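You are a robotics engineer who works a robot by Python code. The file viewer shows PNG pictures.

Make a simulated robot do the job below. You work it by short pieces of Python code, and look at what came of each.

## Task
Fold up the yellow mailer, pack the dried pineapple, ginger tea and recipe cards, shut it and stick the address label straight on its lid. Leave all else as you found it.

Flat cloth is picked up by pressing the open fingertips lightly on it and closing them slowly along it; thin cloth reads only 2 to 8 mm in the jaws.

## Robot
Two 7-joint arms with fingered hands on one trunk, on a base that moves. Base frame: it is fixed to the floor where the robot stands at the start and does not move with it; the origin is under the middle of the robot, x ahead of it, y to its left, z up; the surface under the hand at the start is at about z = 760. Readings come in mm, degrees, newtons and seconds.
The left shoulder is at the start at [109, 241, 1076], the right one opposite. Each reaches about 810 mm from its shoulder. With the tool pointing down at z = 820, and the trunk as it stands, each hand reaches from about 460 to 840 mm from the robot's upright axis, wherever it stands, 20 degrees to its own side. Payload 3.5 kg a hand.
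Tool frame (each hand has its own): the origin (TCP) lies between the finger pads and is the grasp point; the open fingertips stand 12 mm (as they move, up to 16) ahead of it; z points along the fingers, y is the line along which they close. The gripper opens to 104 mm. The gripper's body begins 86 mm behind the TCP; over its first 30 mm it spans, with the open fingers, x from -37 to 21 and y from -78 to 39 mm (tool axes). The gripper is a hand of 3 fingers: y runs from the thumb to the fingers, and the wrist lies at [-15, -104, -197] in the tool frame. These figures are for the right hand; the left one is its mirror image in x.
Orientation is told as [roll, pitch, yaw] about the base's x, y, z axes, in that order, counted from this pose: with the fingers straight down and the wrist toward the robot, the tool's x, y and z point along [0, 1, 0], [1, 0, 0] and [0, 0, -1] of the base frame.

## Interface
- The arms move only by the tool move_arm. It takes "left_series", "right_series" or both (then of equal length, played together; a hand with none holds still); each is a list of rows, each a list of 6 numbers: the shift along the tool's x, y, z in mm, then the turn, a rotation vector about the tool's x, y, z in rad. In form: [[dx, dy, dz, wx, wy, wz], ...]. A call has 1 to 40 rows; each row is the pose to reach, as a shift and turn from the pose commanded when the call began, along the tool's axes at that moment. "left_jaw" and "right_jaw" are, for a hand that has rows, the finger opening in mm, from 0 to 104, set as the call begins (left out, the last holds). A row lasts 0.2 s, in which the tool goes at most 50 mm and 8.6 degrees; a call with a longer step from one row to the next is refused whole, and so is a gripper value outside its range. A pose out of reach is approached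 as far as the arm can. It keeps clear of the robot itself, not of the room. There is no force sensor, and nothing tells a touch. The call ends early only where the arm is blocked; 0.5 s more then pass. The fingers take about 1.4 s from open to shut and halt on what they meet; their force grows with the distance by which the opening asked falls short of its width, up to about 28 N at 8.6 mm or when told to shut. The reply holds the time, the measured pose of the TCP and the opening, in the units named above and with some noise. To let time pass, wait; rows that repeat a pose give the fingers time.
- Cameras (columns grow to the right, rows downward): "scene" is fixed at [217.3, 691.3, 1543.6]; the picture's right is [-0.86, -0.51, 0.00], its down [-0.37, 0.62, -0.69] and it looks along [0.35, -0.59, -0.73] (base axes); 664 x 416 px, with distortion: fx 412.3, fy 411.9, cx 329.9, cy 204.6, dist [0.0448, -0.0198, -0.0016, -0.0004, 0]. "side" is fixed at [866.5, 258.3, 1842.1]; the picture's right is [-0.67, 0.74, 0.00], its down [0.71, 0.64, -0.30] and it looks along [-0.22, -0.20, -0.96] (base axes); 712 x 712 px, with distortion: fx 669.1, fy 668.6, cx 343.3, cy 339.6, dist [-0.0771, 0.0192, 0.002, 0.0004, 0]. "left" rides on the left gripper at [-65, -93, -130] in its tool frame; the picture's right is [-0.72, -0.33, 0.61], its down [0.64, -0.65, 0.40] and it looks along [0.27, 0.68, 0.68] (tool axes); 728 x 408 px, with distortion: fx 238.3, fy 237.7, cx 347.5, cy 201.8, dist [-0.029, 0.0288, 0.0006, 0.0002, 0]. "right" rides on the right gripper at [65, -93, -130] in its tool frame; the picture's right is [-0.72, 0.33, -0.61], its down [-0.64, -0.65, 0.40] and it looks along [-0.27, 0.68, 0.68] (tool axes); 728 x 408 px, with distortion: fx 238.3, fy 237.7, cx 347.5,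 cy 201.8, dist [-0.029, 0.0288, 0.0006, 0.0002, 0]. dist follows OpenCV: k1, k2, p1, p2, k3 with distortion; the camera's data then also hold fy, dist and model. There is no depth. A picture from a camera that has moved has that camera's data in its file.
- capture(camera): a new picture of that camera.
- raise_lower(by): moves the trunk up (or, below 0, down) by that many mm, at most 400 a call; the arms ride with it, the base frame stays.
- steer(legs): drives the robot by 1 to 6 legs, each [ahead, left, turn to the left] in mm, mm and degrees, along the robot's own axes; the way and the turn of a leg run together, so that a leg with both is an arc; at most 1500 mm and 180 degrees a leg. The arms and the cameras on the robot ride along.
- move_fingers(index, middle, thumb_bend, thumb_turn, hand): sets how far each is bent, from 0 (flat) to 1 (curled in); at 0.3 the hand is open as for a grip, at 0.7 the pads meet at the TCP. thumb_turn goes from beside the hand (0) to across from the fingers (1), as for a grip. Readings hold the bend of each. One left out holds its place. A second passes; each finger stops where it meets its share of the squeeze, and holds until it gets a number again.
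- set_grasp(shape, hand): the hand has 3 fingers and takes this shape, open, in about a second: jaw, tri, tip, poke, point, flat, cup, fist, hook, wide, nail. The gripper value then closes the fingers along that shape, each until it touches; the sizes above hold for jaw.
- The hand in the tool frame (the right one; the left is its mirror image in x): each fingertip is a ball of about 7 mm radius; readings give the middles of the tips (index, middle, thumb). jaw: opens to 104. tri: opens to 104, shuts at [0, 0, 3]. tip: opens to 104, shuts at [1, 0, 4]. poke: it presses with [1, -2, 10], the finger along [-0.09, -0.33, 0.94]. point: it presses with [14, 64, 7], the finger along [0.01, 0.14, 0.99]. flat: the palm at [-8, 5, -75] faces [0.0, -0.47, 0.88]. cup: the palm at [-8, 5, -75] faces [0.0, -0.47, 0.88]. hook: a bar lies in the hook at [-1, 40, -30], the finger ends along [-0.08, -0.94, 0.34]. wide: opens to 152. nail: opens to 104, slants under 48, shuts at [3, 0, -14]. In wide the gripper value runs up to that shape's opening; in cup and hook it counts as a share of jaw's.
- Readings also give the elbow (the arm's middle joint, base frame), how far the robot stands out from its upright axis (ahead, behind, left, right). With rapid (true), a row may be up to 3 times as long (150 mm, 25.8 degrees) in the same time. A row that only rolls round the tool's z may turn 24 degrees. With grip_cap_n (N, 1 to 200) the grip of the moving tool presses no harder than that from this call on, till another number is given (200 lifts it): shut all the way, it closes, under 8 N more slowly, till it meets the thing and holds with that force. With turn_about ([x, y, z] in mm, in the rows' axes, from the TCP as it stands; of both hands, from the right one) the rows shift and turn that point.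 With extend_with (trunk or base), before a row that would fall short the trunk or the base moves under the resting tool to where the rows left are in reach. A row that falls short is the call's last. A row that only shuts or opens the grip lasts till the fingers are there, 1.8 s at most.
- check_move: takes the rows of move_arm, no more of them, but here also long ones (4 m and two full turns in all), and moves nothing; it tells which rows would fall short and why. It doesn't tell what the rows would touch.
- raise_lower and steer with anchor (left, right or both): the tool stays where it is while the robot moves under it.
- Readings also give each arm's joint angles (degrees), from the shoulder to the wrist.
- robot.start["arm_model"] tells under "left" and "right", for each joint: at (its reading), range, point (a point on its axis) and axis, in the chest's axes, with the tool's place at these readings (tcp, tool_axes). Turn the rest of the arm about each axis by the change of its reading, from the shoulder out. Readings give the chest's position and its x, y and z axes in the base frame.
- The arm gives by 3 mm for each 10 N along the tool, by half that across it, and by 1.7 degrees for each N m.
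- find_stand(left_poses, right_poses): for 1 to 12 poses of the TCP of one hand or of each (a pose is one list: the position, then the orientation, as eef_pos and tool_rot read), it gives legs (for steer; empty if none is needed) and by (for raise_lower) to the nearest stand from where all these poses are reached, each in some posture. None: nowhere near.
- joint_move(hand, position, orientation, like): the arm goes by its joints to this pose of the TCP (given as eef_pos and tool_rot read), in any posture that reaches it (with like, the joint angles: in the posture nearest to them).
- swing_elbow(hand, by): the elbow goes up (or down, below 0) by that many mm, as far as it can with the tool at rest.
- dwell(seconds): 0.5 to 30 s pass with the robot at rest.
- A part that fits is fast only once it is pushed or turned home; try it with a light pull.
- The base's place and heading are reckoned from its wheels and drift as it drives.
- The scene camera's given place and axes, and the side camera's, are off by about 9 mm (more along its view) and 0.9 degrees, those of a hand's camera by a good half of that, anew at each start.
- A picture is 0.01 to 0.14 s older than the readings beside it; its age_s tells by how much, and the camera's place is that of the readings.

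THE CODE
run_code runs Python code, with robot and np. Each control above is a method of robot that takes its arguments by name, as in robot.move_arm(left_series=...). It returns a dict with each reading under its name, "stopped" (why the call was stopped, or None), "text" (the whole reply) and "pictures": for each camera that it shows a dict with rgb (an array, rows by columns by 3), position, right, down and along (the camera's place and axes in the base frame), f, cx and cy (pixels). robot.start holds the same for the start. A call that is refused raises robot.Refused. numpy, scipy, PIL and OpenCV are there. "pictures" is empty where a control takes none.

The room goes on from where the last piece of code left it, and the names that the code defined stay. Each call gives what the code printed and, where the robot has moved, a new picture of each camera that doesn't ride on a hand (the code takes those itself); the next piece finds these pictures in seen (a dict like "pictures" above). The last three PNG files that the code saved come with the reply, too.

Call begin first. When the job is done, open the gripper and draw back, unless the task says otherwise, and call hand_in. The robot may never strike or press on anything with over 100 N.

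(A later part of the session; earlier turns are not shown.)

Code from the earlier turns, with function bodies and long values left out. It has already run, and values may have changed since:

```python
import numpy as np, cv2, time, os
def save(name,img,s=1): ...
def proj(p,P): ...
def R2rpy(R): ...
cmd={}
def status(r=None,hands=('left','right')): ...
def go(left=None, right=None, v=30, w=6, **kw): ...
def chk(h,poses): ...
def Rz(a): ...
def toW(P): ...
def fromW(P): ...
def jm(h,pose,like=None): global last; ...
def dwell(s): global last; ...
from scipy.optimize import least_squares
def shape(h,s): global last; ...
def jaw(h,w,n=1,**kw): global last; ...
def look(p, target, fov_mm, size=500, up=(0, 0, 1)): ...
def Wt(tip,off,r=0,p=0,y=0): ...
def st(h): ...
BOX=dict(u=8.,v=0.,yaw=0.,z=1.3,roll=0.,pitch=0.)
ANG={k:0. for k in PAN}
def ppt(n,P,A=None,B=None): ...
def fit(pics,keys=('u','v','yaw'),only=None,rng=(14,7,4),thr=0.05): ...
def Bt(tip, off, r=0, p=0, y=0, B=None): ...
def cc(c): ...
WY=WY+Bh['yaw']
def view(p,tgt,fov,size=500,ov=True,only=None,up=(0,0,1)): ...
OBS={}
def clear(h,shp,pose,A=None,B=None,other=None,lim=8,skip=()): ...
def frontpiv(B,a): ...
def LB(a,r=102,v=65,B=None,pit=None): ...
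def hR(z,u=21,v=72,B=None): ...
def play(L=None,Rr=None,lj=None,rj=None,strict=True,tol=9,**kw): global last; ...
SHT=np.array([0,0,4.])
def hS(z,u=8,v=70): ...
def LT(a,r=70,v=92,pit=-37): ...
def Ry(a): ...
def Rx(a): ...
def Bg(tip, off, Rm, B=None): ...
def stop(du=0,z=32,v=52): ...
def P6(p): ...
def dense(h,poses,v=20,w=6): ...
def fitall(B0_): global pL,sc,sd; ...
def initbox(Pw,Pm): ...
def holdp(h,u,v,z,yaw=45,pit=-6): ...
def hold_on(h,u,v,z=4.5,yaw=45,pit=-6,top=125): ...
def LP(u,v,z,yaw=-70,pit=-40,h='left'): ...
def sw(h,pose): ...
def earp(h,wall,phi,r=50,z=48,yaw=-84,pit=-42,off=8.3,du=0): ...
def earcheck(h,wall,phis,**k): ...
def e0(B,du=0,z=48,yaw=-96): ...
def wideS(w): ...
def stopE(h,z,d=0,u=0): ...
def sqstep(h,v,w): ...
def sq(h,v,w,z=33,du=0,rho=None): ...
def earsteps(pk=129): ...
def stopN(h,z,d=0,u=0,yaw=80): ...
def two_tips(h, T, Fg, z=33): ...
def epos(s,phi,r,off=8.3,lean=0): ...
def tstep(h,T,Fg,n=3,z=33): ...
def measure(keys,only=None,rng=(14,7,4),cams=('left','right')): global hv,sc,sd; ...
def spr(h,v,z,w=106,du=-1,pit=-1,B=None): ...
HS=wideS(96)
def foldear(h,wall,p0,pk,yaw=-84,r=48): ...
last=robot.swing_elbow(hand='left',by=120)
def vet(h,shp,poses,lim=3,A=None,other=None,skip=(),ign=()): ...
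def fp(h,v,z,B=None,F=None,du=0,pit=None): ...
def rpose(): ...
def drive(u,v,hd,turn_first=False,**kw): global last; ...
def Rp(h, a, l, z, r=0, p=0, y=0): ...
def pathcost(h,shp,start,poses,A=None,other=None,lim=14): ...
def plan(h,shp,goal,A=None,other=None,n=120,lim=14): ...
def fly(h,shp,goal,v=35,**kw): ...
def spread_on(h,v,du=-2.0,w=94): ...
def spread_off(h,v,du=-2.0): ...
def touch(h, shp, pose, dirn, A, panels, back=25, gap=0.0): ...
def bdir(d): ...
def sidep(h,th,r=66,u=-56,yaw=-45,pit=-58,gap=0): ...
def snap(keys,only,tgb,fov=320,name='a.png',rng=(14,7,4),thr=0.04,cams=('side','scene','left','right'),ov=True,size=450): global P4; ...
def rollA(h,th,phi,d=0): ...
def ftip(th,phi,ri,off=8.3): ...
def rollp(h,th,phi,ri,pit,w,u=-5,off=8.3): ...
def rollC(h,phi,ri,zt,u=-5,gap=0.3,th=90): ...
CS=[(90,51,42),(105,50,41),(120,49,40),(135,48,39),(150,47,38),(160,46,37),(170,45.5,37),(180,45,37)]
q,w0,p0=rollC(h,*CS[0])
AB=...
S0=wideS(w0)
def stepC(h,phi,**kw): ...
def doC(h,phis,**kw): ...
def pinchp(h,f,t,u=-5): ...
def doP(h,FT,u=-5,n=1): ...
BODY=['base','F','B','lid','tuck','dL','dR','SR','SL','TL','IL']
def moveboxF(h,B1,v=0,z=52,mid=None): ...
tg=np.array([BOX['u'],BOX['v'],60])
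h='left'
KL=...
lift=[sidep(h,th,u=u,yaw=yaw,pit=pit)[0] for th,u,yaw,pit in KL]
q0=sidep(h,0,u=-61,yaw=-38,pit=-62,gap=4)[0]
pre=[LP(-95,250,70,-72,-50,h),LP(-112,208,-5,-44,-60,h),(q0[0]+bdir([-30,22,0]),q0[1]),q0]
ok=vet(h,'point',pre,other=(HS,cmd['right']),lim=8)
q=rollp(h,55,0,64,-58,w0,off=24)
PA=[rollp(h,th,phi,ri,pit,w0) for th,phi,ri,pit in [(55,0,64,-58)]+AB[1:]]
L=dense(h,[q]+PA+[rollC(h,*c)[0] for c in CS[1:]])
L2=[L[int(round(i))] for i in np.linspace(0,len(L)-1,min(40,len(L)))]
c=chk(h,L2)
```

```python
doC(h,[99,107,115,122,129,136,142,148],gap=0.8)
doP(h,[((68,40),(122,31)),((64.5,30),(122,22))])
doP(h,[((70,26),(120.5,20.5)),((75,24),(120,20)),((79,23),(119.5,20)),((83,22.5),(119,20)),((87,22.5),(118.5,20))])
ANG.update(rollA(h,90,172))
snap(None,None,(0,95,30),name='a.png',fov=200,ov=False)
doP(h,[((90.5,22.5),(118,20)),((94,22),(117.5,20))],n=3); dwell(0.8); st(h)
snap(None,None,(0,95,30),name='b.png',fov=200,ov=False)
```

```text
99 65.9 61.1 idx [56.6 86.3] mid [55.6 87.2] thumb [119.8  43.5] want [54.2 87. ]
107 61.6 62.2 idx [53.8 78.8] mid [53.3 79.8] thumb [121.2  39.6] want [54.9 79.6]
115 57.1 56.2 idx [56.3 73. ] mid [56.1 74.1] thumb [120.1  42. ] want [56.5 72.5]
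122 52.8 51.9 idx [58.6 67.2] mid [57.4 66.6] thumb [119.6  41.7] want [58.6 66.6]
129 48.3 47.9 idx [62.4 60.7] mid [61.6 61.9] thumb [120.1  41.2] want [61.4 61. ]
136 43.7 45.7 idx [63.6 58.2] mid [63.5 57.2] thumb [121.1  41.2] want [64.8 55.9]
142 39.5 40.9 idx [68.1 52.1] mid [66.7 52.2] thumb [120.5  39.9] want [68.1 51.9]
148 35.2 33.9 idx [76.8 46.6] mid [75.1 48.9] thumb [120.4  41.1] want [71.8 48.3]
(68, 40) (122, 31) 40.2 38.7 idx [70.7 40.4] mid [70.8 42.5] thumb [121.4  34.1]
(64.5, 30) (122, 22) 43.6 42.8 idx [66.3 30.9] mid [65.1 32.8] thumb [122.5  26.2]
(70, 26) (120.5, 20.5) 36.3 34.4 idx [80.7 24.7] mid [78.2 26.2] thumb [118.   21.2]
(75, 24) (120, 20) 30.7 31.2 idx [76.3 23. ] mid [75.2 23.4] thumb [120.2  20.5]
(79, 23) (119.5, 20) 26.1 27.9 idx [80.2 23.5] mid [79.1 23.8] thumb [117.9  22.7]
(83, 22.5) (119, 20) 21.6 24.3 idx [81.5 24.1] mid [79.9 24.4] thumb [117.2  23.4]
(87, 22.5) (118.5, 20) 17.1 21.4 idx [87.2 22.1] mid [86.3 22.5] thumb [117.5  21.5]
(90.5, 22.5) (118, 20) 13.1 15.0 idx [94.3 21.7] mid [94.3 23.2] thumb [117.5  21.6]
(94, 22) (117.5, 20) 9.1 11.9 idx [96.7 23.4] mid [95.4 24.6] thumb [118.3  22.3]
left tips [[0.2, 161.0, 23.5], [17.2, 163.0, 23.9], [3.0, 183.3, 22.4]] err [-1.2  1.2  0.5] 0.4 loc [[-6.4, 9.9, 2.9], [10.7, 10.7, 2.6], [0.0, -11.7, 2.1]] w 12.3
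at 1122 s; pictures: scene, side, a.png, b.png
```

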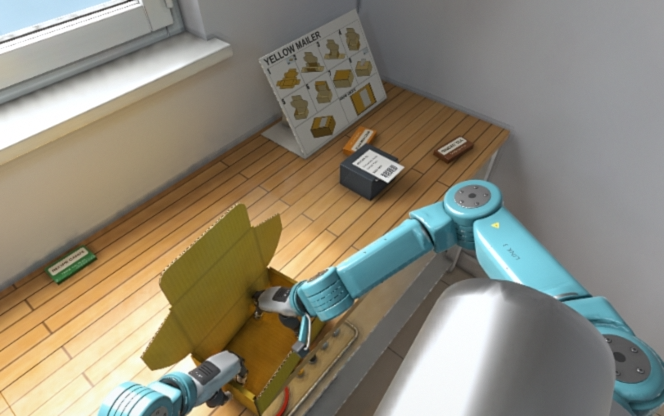

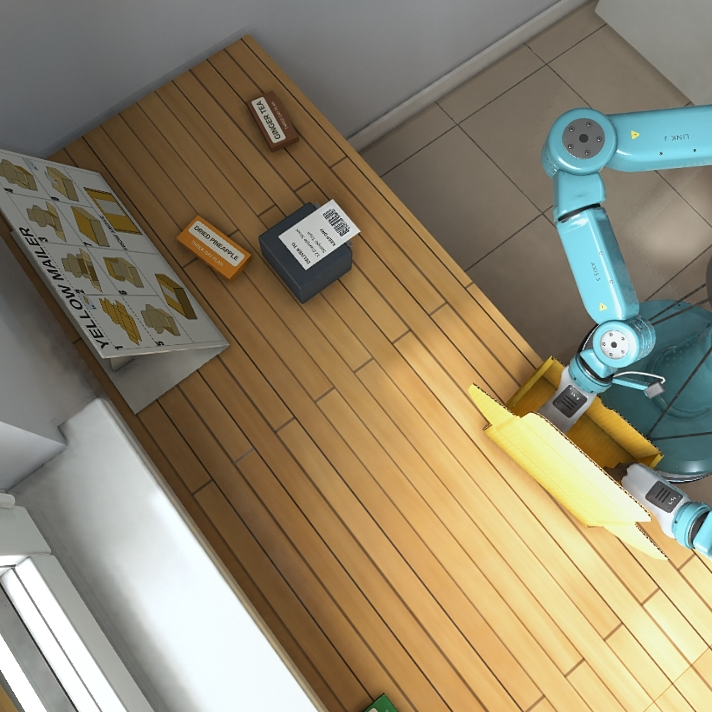

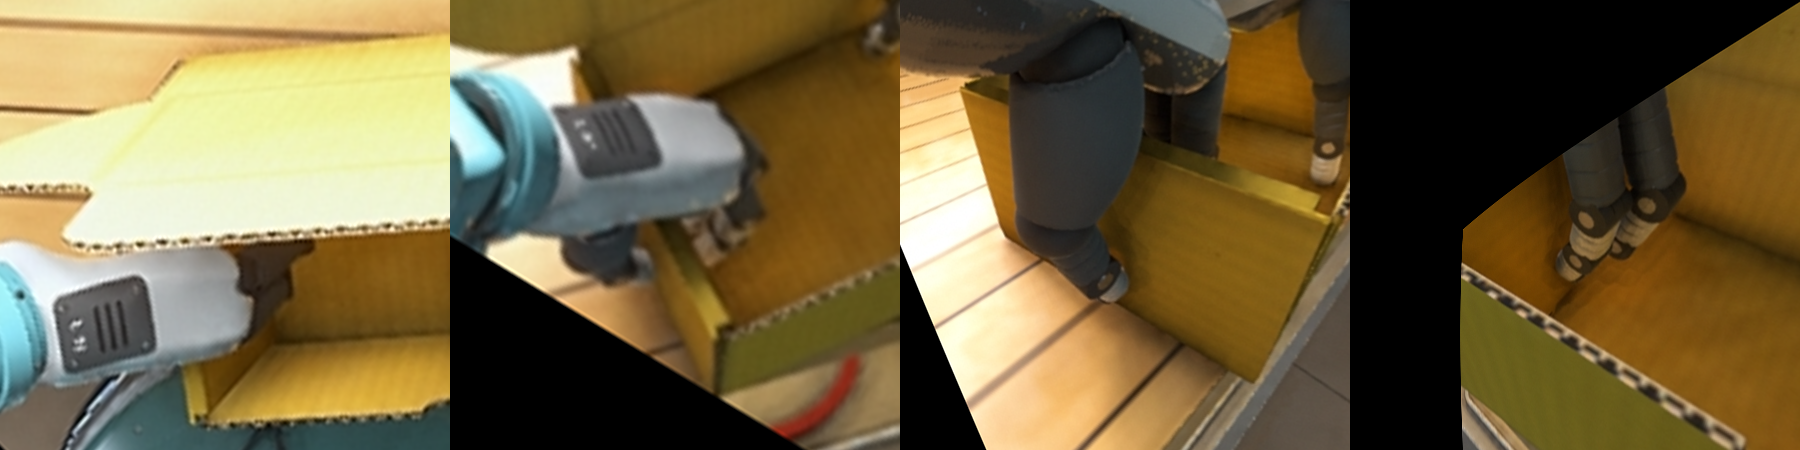

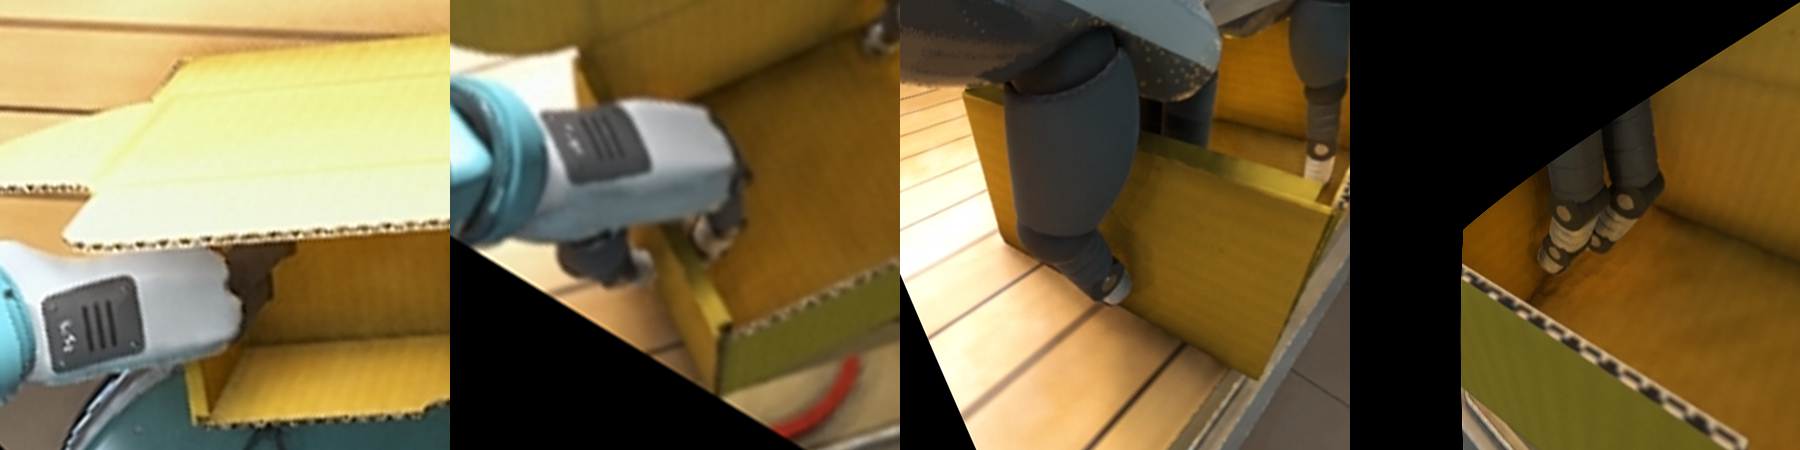

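```python
jaw(h,2); dwell(1); st(h)
jaw(h,20); dwell(1.0); jaw(h,40); dwell(1.0); st(h)
ANG.update(rollA(h,90,180))
i2=cc('right'); q=look(i2,ppt('base',[[0,100,3]])[0],170,(900,700)); im=np.clip(q['rgb']*1.6,0,255).astype(np.uint8)
for v_,c in ((104.2,(255,0,0)),(94,(0,255,0))):
    for t in proj(q,ppt('base',[[u_,v_,1.25] for u_ in range(-70,71,5)])): cv2.circle(im,(int(t[0]),int(t[1])),1,c,-1)
save('c.png',im)
```

```text
left tips [[2.9, 163.2, 21.7], [16.1, 165.3, 22.6], [3.7, 182.6, 21.7]] err [-0.7  2.5 -1.3] 0.2 loc [[-4.0, 9.4, 2.8], [9.3, 9.5, 2.0], [-0.1, -9.6, 1.2]] w 10.2
left tips [[3.6, 142.4, 24.0], [20.2, 144.8, 23.7], [0.5, 197.2, 19.9]] err [-1.1 -0.6  0.3] 0.4 loc [[-5.8, 27.0, 3.7], [11.0, 27.2, 4.1], [0.0, -27.8, 2.9]] w 39.6
at 1128 s; pictures: scene, side, c.png
```

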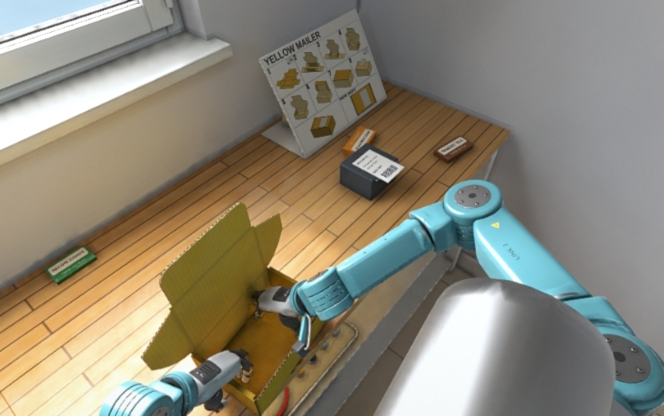

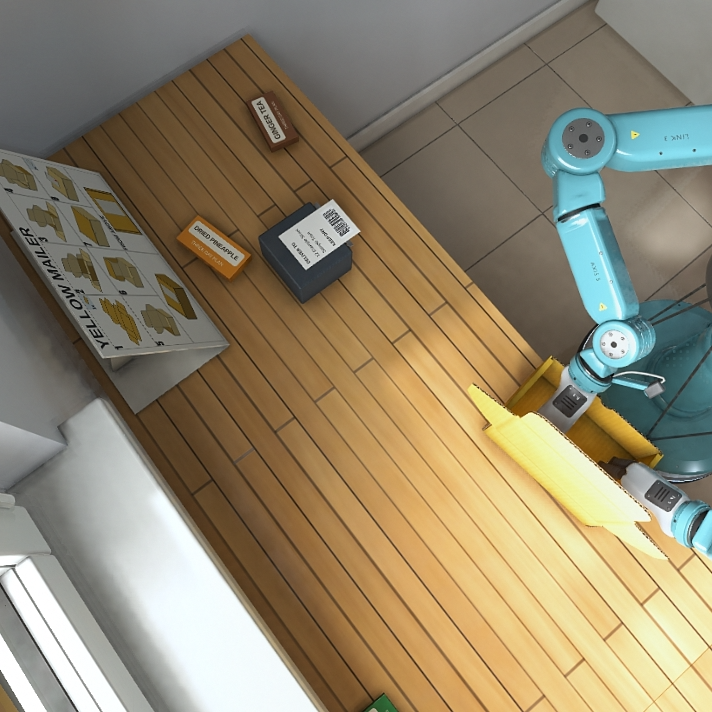

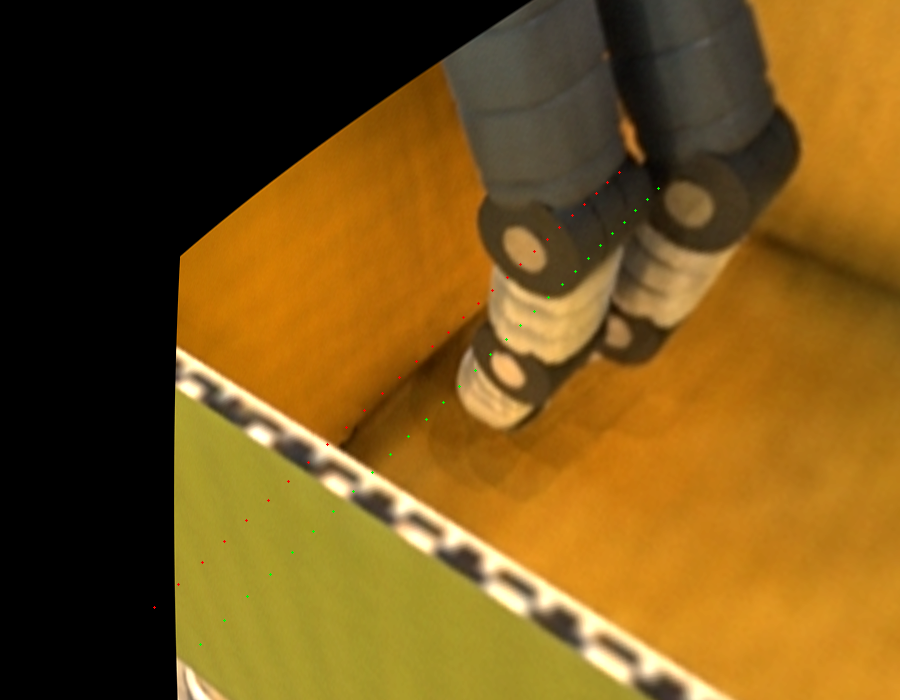

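```python
q=cmd[h]; go(left=[(q[0]+[0,0,95],q[1]),(q[0]+[0,0,130]+bdir([-30,70,0]),q[1])],v=18)
sd=cc('side'); sc=cc('scene'); hv=[cc('left'),cc('right')]
BODY=['base','F','B','lid','tuck','dL','dR','SR','SL']
fit([sd,sc]+hv,keys=('u','v','yaw','F','B','lid'),only=BODY,rng=(8,4))
snap(None,None,(0,60,40),name='c.png',fov=300,ov=False)
def avgcam(c,n=6):
    P=[cc(c) for i in range(n)]; p=dict(P[0]); p['rgb']=np.mean([x['rgb'] for x in P],0).astype(np.uint8); return p
sd=avgcam('side'); sc=avgcam('scene')
G0={'pine':(643,-250),'tea':(385,-362),'cards':(1010,485)}
LK={}
rows=[]
for c,p in (('side',sd),('scene',sc)):
    row=[]
    for k,xy in G0.items():
        q=look(p,[xy[0],xy[1],775],200,500,up=(Rz(WY)@[1,0,0] if c=='side' else (0,0,1))); LK[c,k]=q; row.append(q['rgb'])
    rows.append(np.hstack(row))
save('a.png',np.vstack(rows))
```

```text
fit {'u': 29.6, 'v': 65.2, 'yaw': 9.3, 'F': 87.0, 'B': 88.3, 'lid': -0.8} n [48, 116, 28, 22] med px 0.57
at 1131 s; pictures: scene, side, c.png, a.png
```

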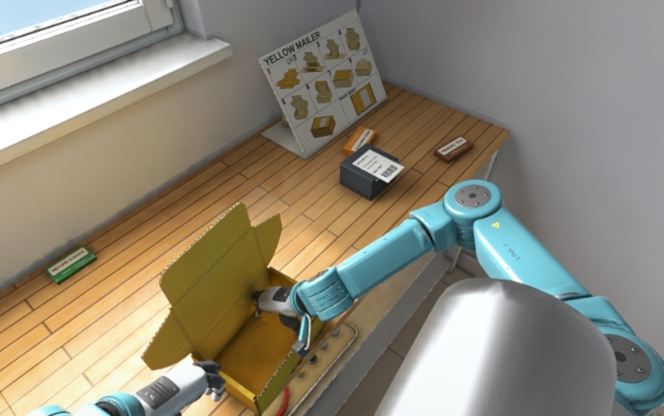

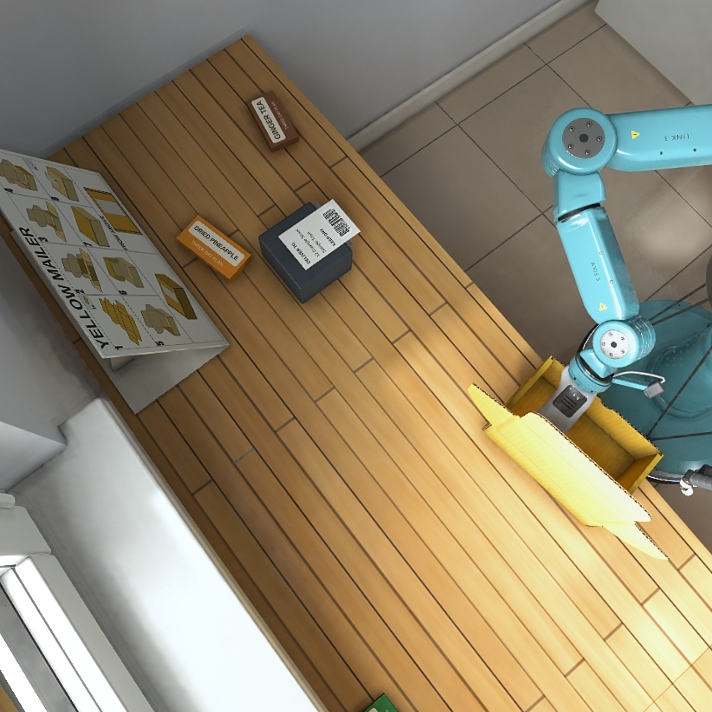

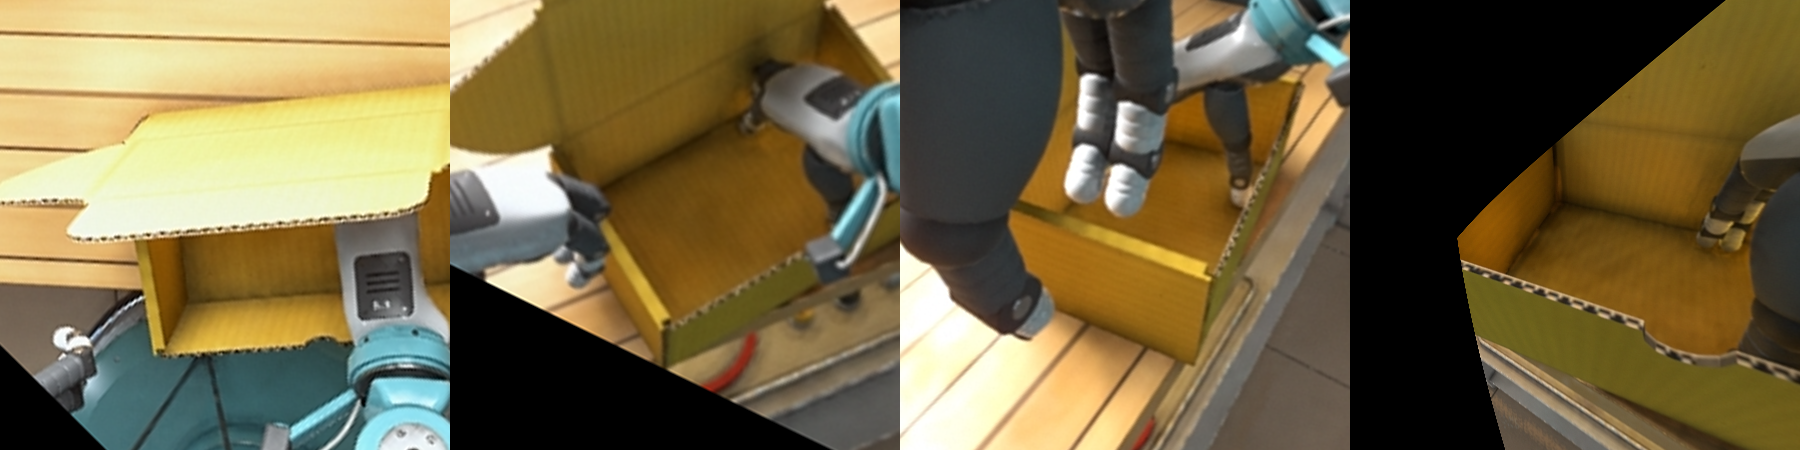

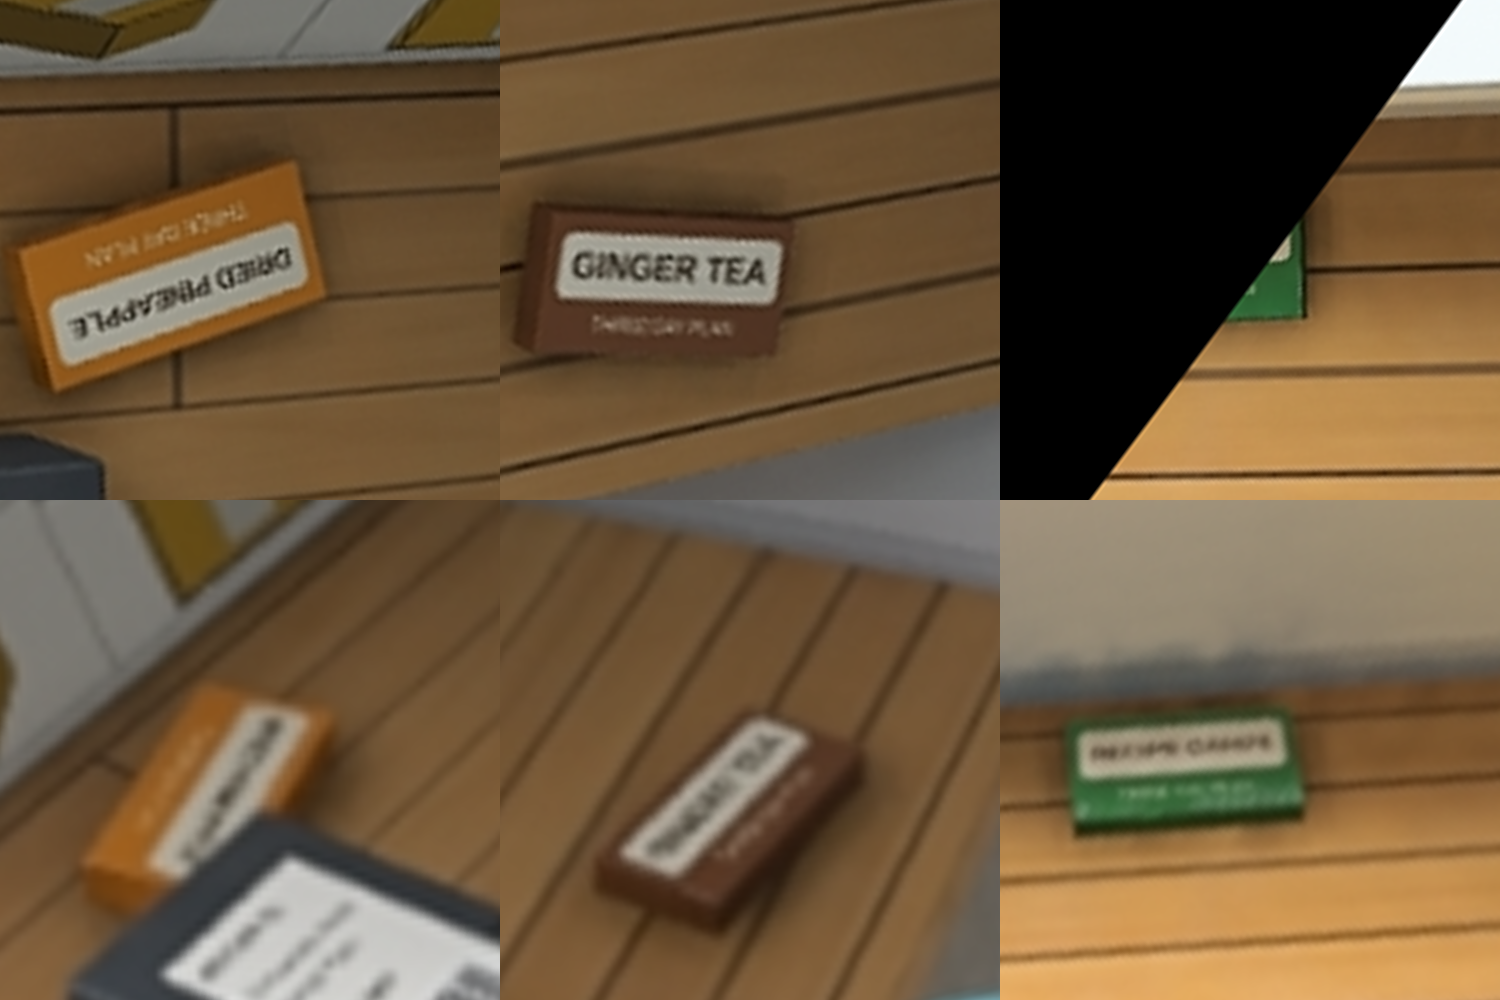

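```python
def cub(x,c):  # x: u,v,yaw,L(along v),W(along u),H ; c: (su,sv,top)
    return fromW(Rz(x[2])@[c[0]*x[4]/2,c[1]*x[3]/2,0]+[x[0],x[1],c[2]*x[5]])
OB={'pine':[('side',(1,1,1),(19,247)),('side',(1,-1,1),(297,160)),('side',(-1,-1,1),(327,296)),('side',(-1,1,1),(54,392)),('side',(-1,1,0),(38,378)),
            ('scene',(1,-1,1),(202,185)),('scene',(-1,-1,1),(335,208)),('scene',(1,1,1),(84,364)),('scene',(1,1,0),(89,398))],
    'tea':[('side',(1,1,1),(49,205)),('side',(1,-1,1),(294,219)),('side',(-1,-1,1),(275,355)),('side',(-1,1,1),(31,352)),('side',(1,1,0),(33,205)),('side',(-1,1,0),(14,345)),
           ('scene',(1,-1,1),(255,205)),('scene',(-1,-1,1),(360,243)),('scene',(-1,1,1),(218,398)),('scene',(1,1,1),(98,362)),('scene',(-1,1,0),(215,430)),('scene',(1,1,0),(98,385)),('scene',(-1,-1,0),(361,272))],
    'cards':[('scene',(1,1,1),(70,218)),('scene',(1,-1,1),(296,206)),('scene',(-1,-1,1),(304,305)),('scene',(-1,1,1),(74,320)),('scene',(-1,1,0),(76,336)),('scene',(-1,-1,0),(303,320)),('side',(-1,-1,1),(303,318))]}
GD={}
for k,ob in OB.items():
    w=toW([G0[k][0],G0[k][1],760]); 
    s=least_squares(lambda x:np.concatenate([proj(LK[c,k],[cub(x,cn)])[0]-px for c,cn,px in ob]),[w[0],w[1],0,100,55,20]); GD[k]=s.x
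    print(k,np.round(s.x,1),'res px',np.round(abs(s.fun).max(),1))
def drawcub(q,x,im,c=(255,0,255)):
    for a in [(i,j,k) for i in(-1,1) for j in(-1,1) for k in(0,1)]:
        for ax in range(3):
            b=list(a); b[ax]=1
            if tuple(b)!=a:
                for t in proj(q,np.linspace(cub(x,a),cub(x,b),14)): cv2.circle(im,(int(round(t[0])),int(round(t[1]))),1,c,-1)
    return im
save('a.png',np.vstack([np.hstack([drawcub(LK[c,k],GD[k],LK[c,k]['rgb'].copy()) for k in G0]) for c in ('side','scene')]),0.8)
print(np.round(toW([757,-97,760])),np.round(toW([692,-490,760])),np.round(toW([385,-555,760])))
```

```text
pine [ 283.1 -558.9   14.2  123.5   57.    21.1] res px 7.1
tea [  50.4 -713.8  -10.   115.7   53.7   16.8] res px 10.9
cards [513.  223.7   0.   91.3  58.4   8.6] res px 3.4
[ 373. -421.    0.] [ 383. -820.    0.] [  94. -941.    0.]
at 1131 s; pictures: a.png
```

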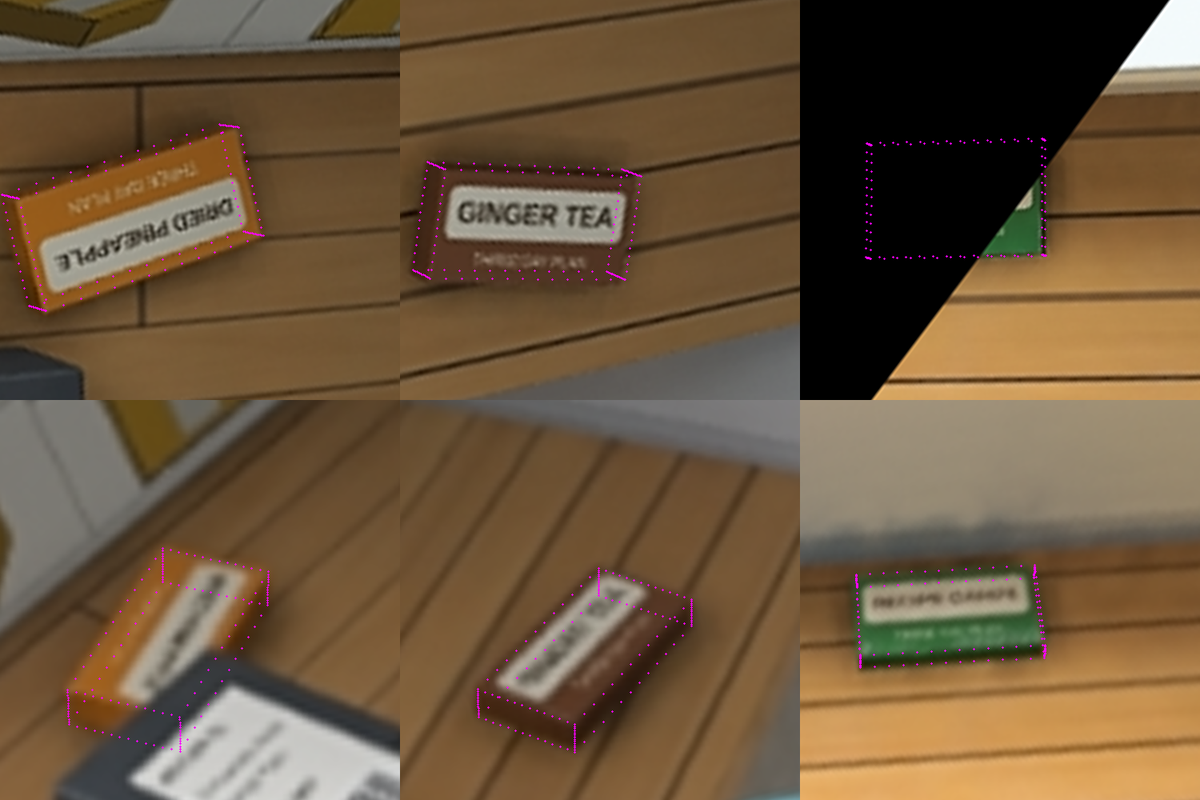

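```python
ANG.update(SL=90,TL=90,IL=90,SR=90,TR=90,IR=90,eFL=90,eBL=90,eFR=90,eBR=90)
q=cmd['left']; fly('left',wideS(40),Bt((-70,260,170),SHT,0,-15,-60),lim=25)
spread_off('right',-45); jaw('right',44)
go(right=fp('right',0,125),v=20)
sd=cc('side'); sc=cc('scene'); hv=[cc('left'),cc('right')]
fit([sd,sc]+hv,keys=('u','v','yaw','F','B','lid'),only=BODY,rng=(8,4))
moveboxF('right',dict(u=70,v=-110,yaw=0))
sd=cc('side'); sc=cc('scene'); hv=[cc('left'),cc('right')]
fit([sd,sc]+hv,keys=('u','v','yaw'),only=BODY,rng=(16,8,4)); fit([sd,sc]+hv,keys=('u','v','yaw','F','B','lid'),only=BODY,rng=(8,4))
tg=np.array([BOX['u'],BOX['v'],60])
save('a.png',np.hstack([view(sd,tg,500,600,up=Rz(WY)@[1,0,0]),view(sc,tg,500,600)])); status()
```

```text
no: 4 25 left hand would fall short: row 4, 5, 6 (row 4: joint 4 at its end (1 is at the shoulder); short by 10.0 mm and 3.0 degrees; the last pose is in reach with the trunk moved by 150.0 mm; with extend_wit
Traceback (most recent call last):
  File "code141", line 2, in <module>
    q=cmd['left']; fly('left',wideS(40),Bt((-70,260,170),SHT,0,-15,-60),lim=25)
                   ~~~^^^^^^^^^^^^^^^^^^^^^^^^^^^^^^^^^^^^^^^^^^^^^^^^^^^^^^^^^
  File "code110", line 26, in fly
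    def fly(h,shp,goal,v=35,**kw): go(**{h:plan(h,shp,goal,**kw)},v=v,w=7)
                                           ~~~~^^^^^^^^^^^^^^^^^
  File "code110", line 25, in plan
    raise Stop('no plan')
Stop: no plan
at 1131 s; pictures: scene, side
```

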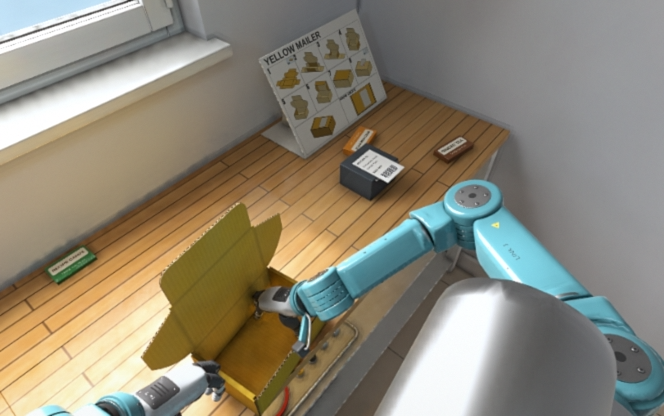

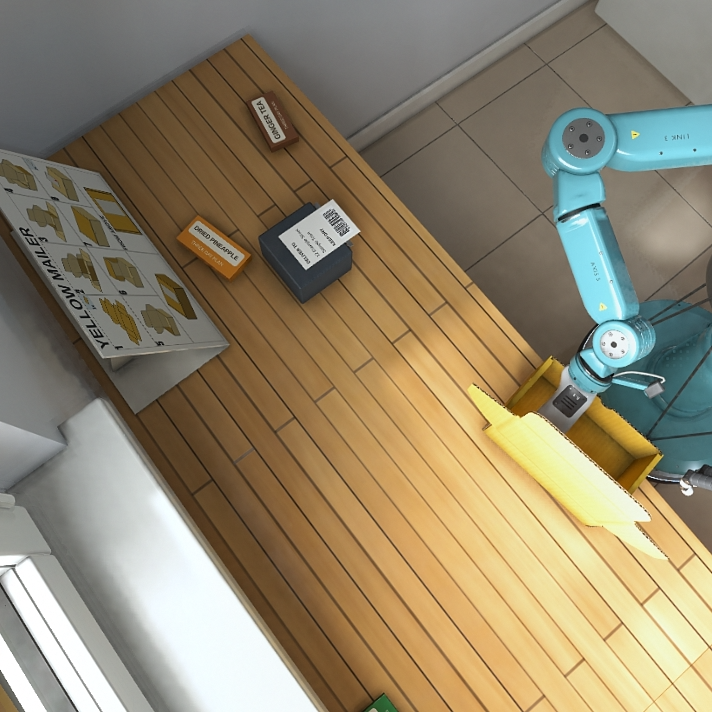

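```python
fly('left',wideS(40),Bt((-10,280,170),SHT,0,-20,-75),lim=25)
spread_off('right',-45); jaw('right',44)
go(right=fp('right',0,125),v=20)
sd=cc('side'); sc=cc('scene'); hv=[cc('left'),cc('right')]
fit([sd,sc]+hv,keys=('u','v','yaw','F','B','lid'),only=BODY,rng=(8,4))
moveboxF('right',dict(u=70,v=-110,yaw=0))
sd=cc('side'); sc=cc('scene'); hv=[cc('left'),cc('right')]
fit([sd,sc]+hv,keys=('u','v','yaw'),only=BODY,rng=(16,8,4)); fit([sd,sc]+hv,keys=('u','v','yaw','F','B','lid'),only=BODY,rng=(8,4))
tg=np.array([BOX['u'],BOX['v'],60])
save('a.png',np.hstack([view(sd,tg,500,600,up=Rz(WY)@[1,0,0]),view(sc,tg,500,600)])); status()
```

```text
plan left 1 legs, cost 4 min clear 25
right 9 rows {} OK
fit {'u': 28.2, 'v': 66.6, 'yaw': 9.0, 'F': 87.2, 'B': 87.4, 'lid': 0.3} n [75, 114, 77, 36] med px 0.55
right 4 rows {} OK
right tips [[-42.3, 62.1, 52.8], [-37.8, 45.1, 53.9], [-53.0, 54.1, 55.0]] err [0.  0.6 0.8] 0.2 loc [[6.0, 3.1, 4.2], [-11.5, 4.9, 3.1], [-0.2, -8.6, 1.4]] w 0.0
every row is in reach
right fingertips at the last pose, as now bent (base frame): [[451.0, 285.0, 812.0], [448.0, 269.0, 813.0], [438.0, 282.0, 813.0]]
fit {'u': 63.5, 'v': -101.0, 'yaw': 8.0} n [118, 115, 113, 48] med px 0.57
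fit {'u': 63.9, 'v': -101.5, 'yaw': 8.1, 'F': 86.8, 'B': 88.7, 'lid': -1.9} n [122, 115, 114, 50] med px 0.62
left [509.7, 725.9, 933.0] [0.1, -20.1, -76.7] w 39.7 err [-0.  -1.2 -0.8] 0.2 q [50.2, 93.1, -37.3, 134.0, 113.7, -33.3, -27.4]
right [441.6, 283.0, 894.0] [0.1, -3.1, -10.7] w 39.8 err [-1.   2.4  0. ] 0.4 q [111.6, 61.2, -97.6, 129.4, 55.8, -68.0, 67.1]
t 1153.5 stopped None
at 1153 s; pictures: scene, side, a.png
```

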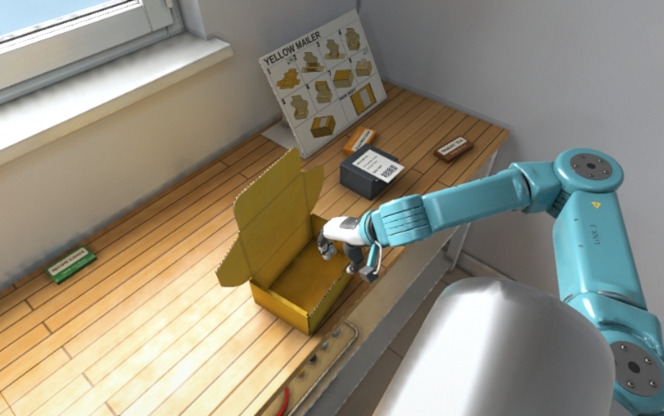

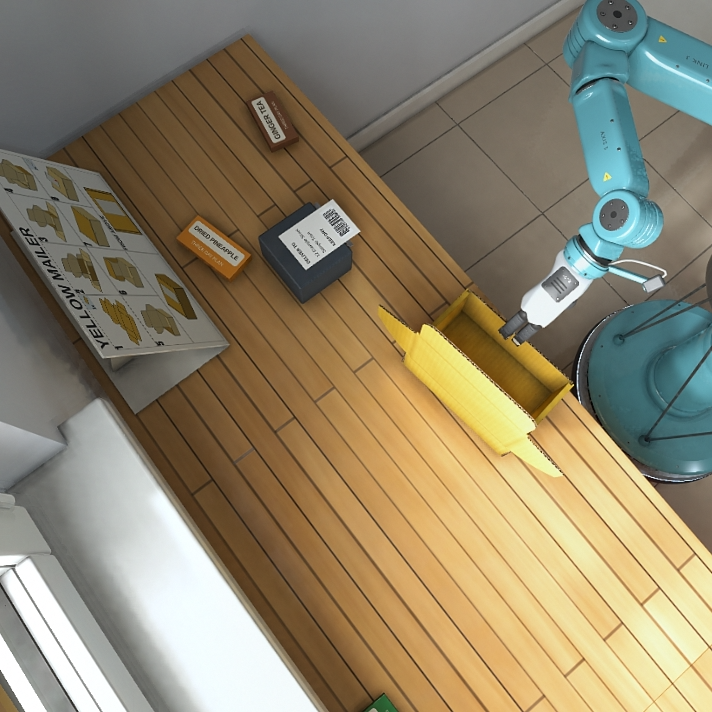

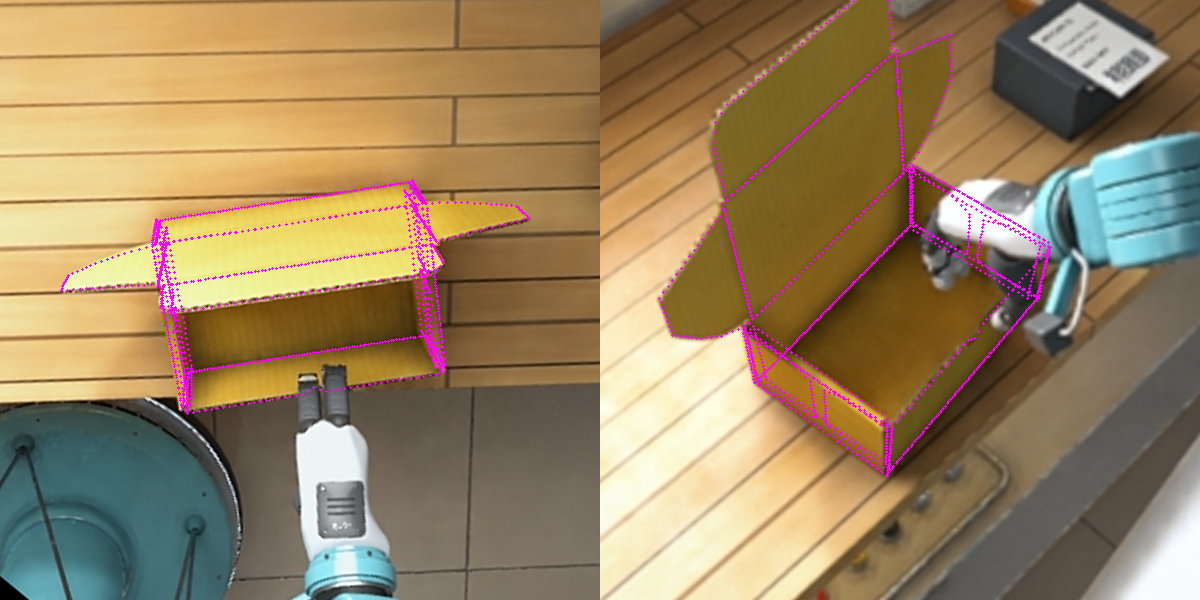

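```python
def parkp(h): return Rp(h,360,350,200,0,-30,-55)
jaw('left',80); jaw('right',80)
print(sw('left',parkp('left')))
fly('right',wideS(80),parkp('right'),lim=25); fly('left',wideS(80),parkp('left'),lim=25); status()
def gpose(k,z,pit=0,yaw=None,du=0,dv=0):
    x=GD[k]; w=Rz(x[2])@[du,dv,0]+[x[0],x[1],z]
    return Wt(w,(-2.5*0,0,3.5),0,pit,x[2] if yaw is None else yaw)
def P6(q): return [float(v) for v in list(q[0])+list(R2rpy(q[1]))]
poses=[gpose('pine',10),gpose('pine',130),gpose('tea',9),gpose('tea',130),spr('right',0,14,du=5),spr('right',0,130,du=-10)]
r=robot.find_stand(right_poses=[P6(q) for q in poses]); print({k:v for k,v in r.items() if k in('legs','by','text')} if r else r); print(np.round(rpose(),1))
```

```text
317
plan right 2 legs, cost 9 min clear 25
plan left 1 legs, cost 5 min clear 25
left [487.0, 861.5, 959.7] [0.1, -30.3, -75.0] w 80.2 err [ 0.4 -1.3 -0.3] 0.3 q [94.0, 120.1, -82.8, 126.2, 157.4, -50.3, -76.8]
right [247.8, 205.6, 961.9] [-0.2, -30.2, 35.0] w 80.0 err [-0.5  1.   1.9] 0.3 q [123.3, 120.3, -99.3, 126.6, 140.5, -58.1, -59.5]
t 1159.2 stopped None
{'text': 'legs: [[225.0, -375.0, 0.0]]\nby: 0.0', 'legs': [[225.0, -375.0, 0.0]], 'by': 0.0}
[-484.8  180.5   -9. ]
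at 1159 s; pictures: scene, side
```

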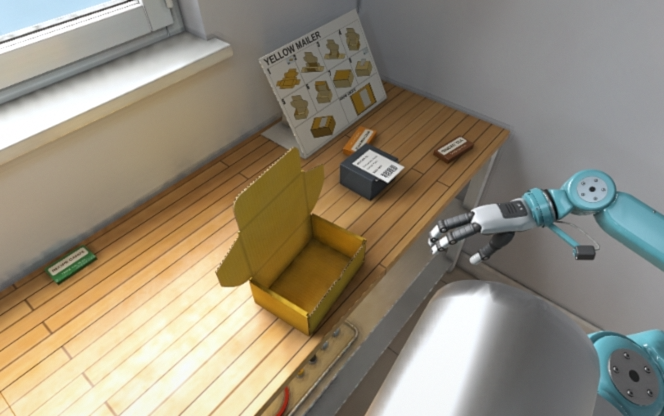

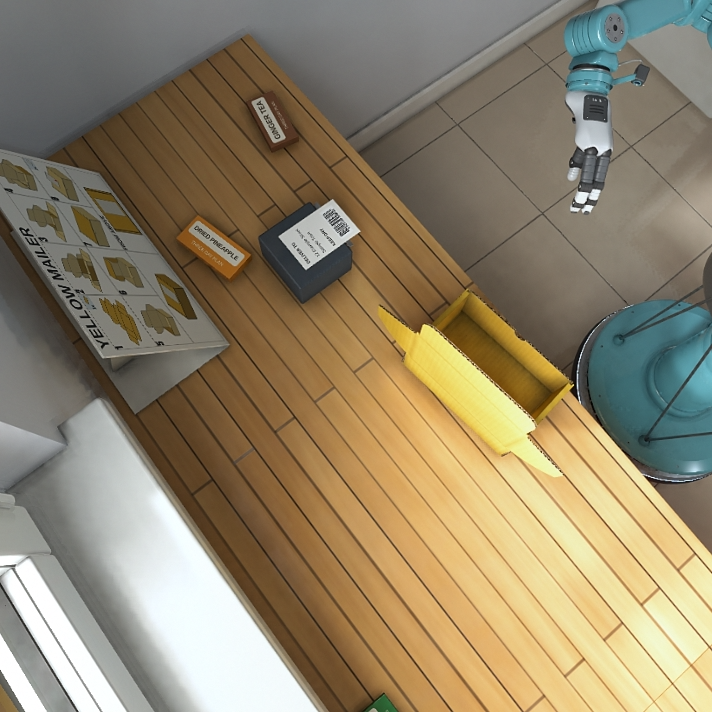

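```python
LK0=[9,47,19,120,106,-66,-46]
jm('left',Rp('left',270,420,200,0,-30,-55),like=LK0); jm('right',Rp('right',370,300,200,0,-30,-45),like=LK0); status()
u0,v0,h0=rpose(); print('elbow R in robot axes',np.round(Rz(h0).T@(toW(last['right_elbow'])-[u0,v0,0])),last['stands out'])
drive(-440,-200,-12); drive(-372,-200,-12); status(); print(np.round(toW(last['right_elbow'])))
```

```text
left [426.7, 958.6, 960.5] [-0.1, -30.2, -75.0] w 80.2 err [ 0.9 -0.6  0.5] 0.3 q [-40.7, 44.0, 82.2, 117.4, 138.0, -88.0, -60.3]
right [274.4, 247.6, 960.0] [0.1, -30.2, 25.1] w 80.0 err [-0.3 -0.6  0. ] 0.2 q [145.3, 125.9, -114.0, 141.2, 113.9, -53.5, -29.9]
t 1169.3 stopped None
elbow R in robot axes [  -5. -500.  207.] [425.0, 240.0, 643.0, 567.0]
drive [-443.  -206.7  -12. ] None
drive [-368.3 -202.4  -11.9] None
left [483.3, 546.0, 959.3] [-0.2, -30.2, -77.7] w 80.2 err [0. 0. 0.] 0.0 q [-40.7, 44.0, 82.1, 117.4, 138.0, -88.0, -60.3]
right [297.1, -157.1, 960.1] [0.1, -30.2, 22.4] w 80.0 err [0. 0. 0.] 0.0 q [145.3, 125.9, -114.1, 141.2, 113.9, -53.5, -30.0]
t 1173.7 stopped None
[-476. -688.  208.]
at 1174 s; pictures: scene, side
```

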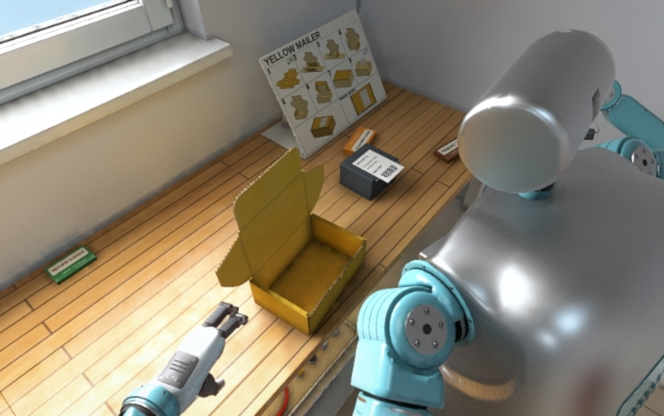

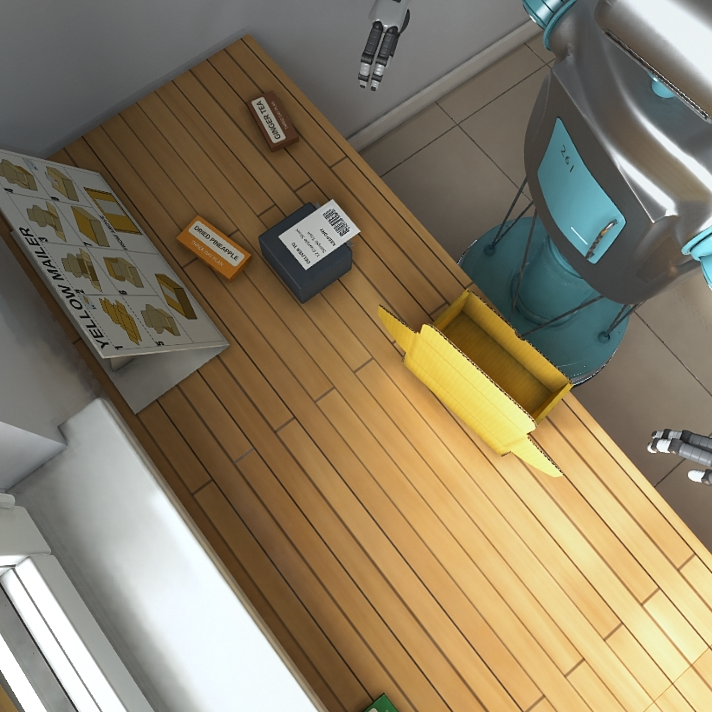

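```python
OBS['board']=(fromW([376+60,-620,140]),np.array([60,205,140.]),WY)
OBS['wall']=(fromW([0,-950,200]),np.array([1500,50,1000.]),WY)
h='right'; S80=wideS(80)
q=gpose('pine',125); print(sw(h,q),sw(h,gpose('pine',10)),clear(h,S80,gpose('pine',10),lim=45))
fly(h,S80,q,lim=30); status(); print(np.round(toW(last['right_elbow'])))
i2=cc('right'); sd=cc('side')
qq=look(i2,cub(GD['pine'],(0,0,1)),260,700); q2=look(sd,cub(GD['pine'],(0,0,1)),260,700,up=Rz(WY)@[1,0,0])
save('a.png',np.hstack([drawcub(qq,GD['pine'],qq['rgb'].copy()),drawcub(q2,GD['pine'],q2['rgb'].copy())])); save('b.png',i2['rgb'])
```

```text
520 531 {'bench:m1': 44.5, 'bench:mtip': 2.5, 'bench:m2': 19.6, 'bench:i2': 16.8, 'bench:t2': 22.8, 'bench:itip': 3.3, 'bench:ttip': 4.0, 'bench:i1': 40.8, 'disp:cam': 42.4, 'board:m1': 26.2, 'board:mtip': 30.7, 'board:m2': 26.7, 'board:i2': 43.8, 'board:itip': 42.8}
plan right 1 legs, cost 12 min clear 26.2
left [483.3, 545.9, 959.6] [-0.2, -30.2, -77.7] w 80.2 err [ 0.  -0.1  0.3] 0.0 q [-40.7, 44.0, 82.5, 117.4, 138.2, -88.1, -60.1]
right [643.1, -214.5, 889.1] [0.0, 0.0, 3.4] w 80.0 err [-0.1  0.7  0.6] 0.1 q [119.1, 32.9, -116.7, 65.6, 107.7, -41.7, 2.5]
t 1177.1 stopped None
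[ -84. -648.  374.]
at 1177 s; pictures: scene, side, a.png, b.png
```

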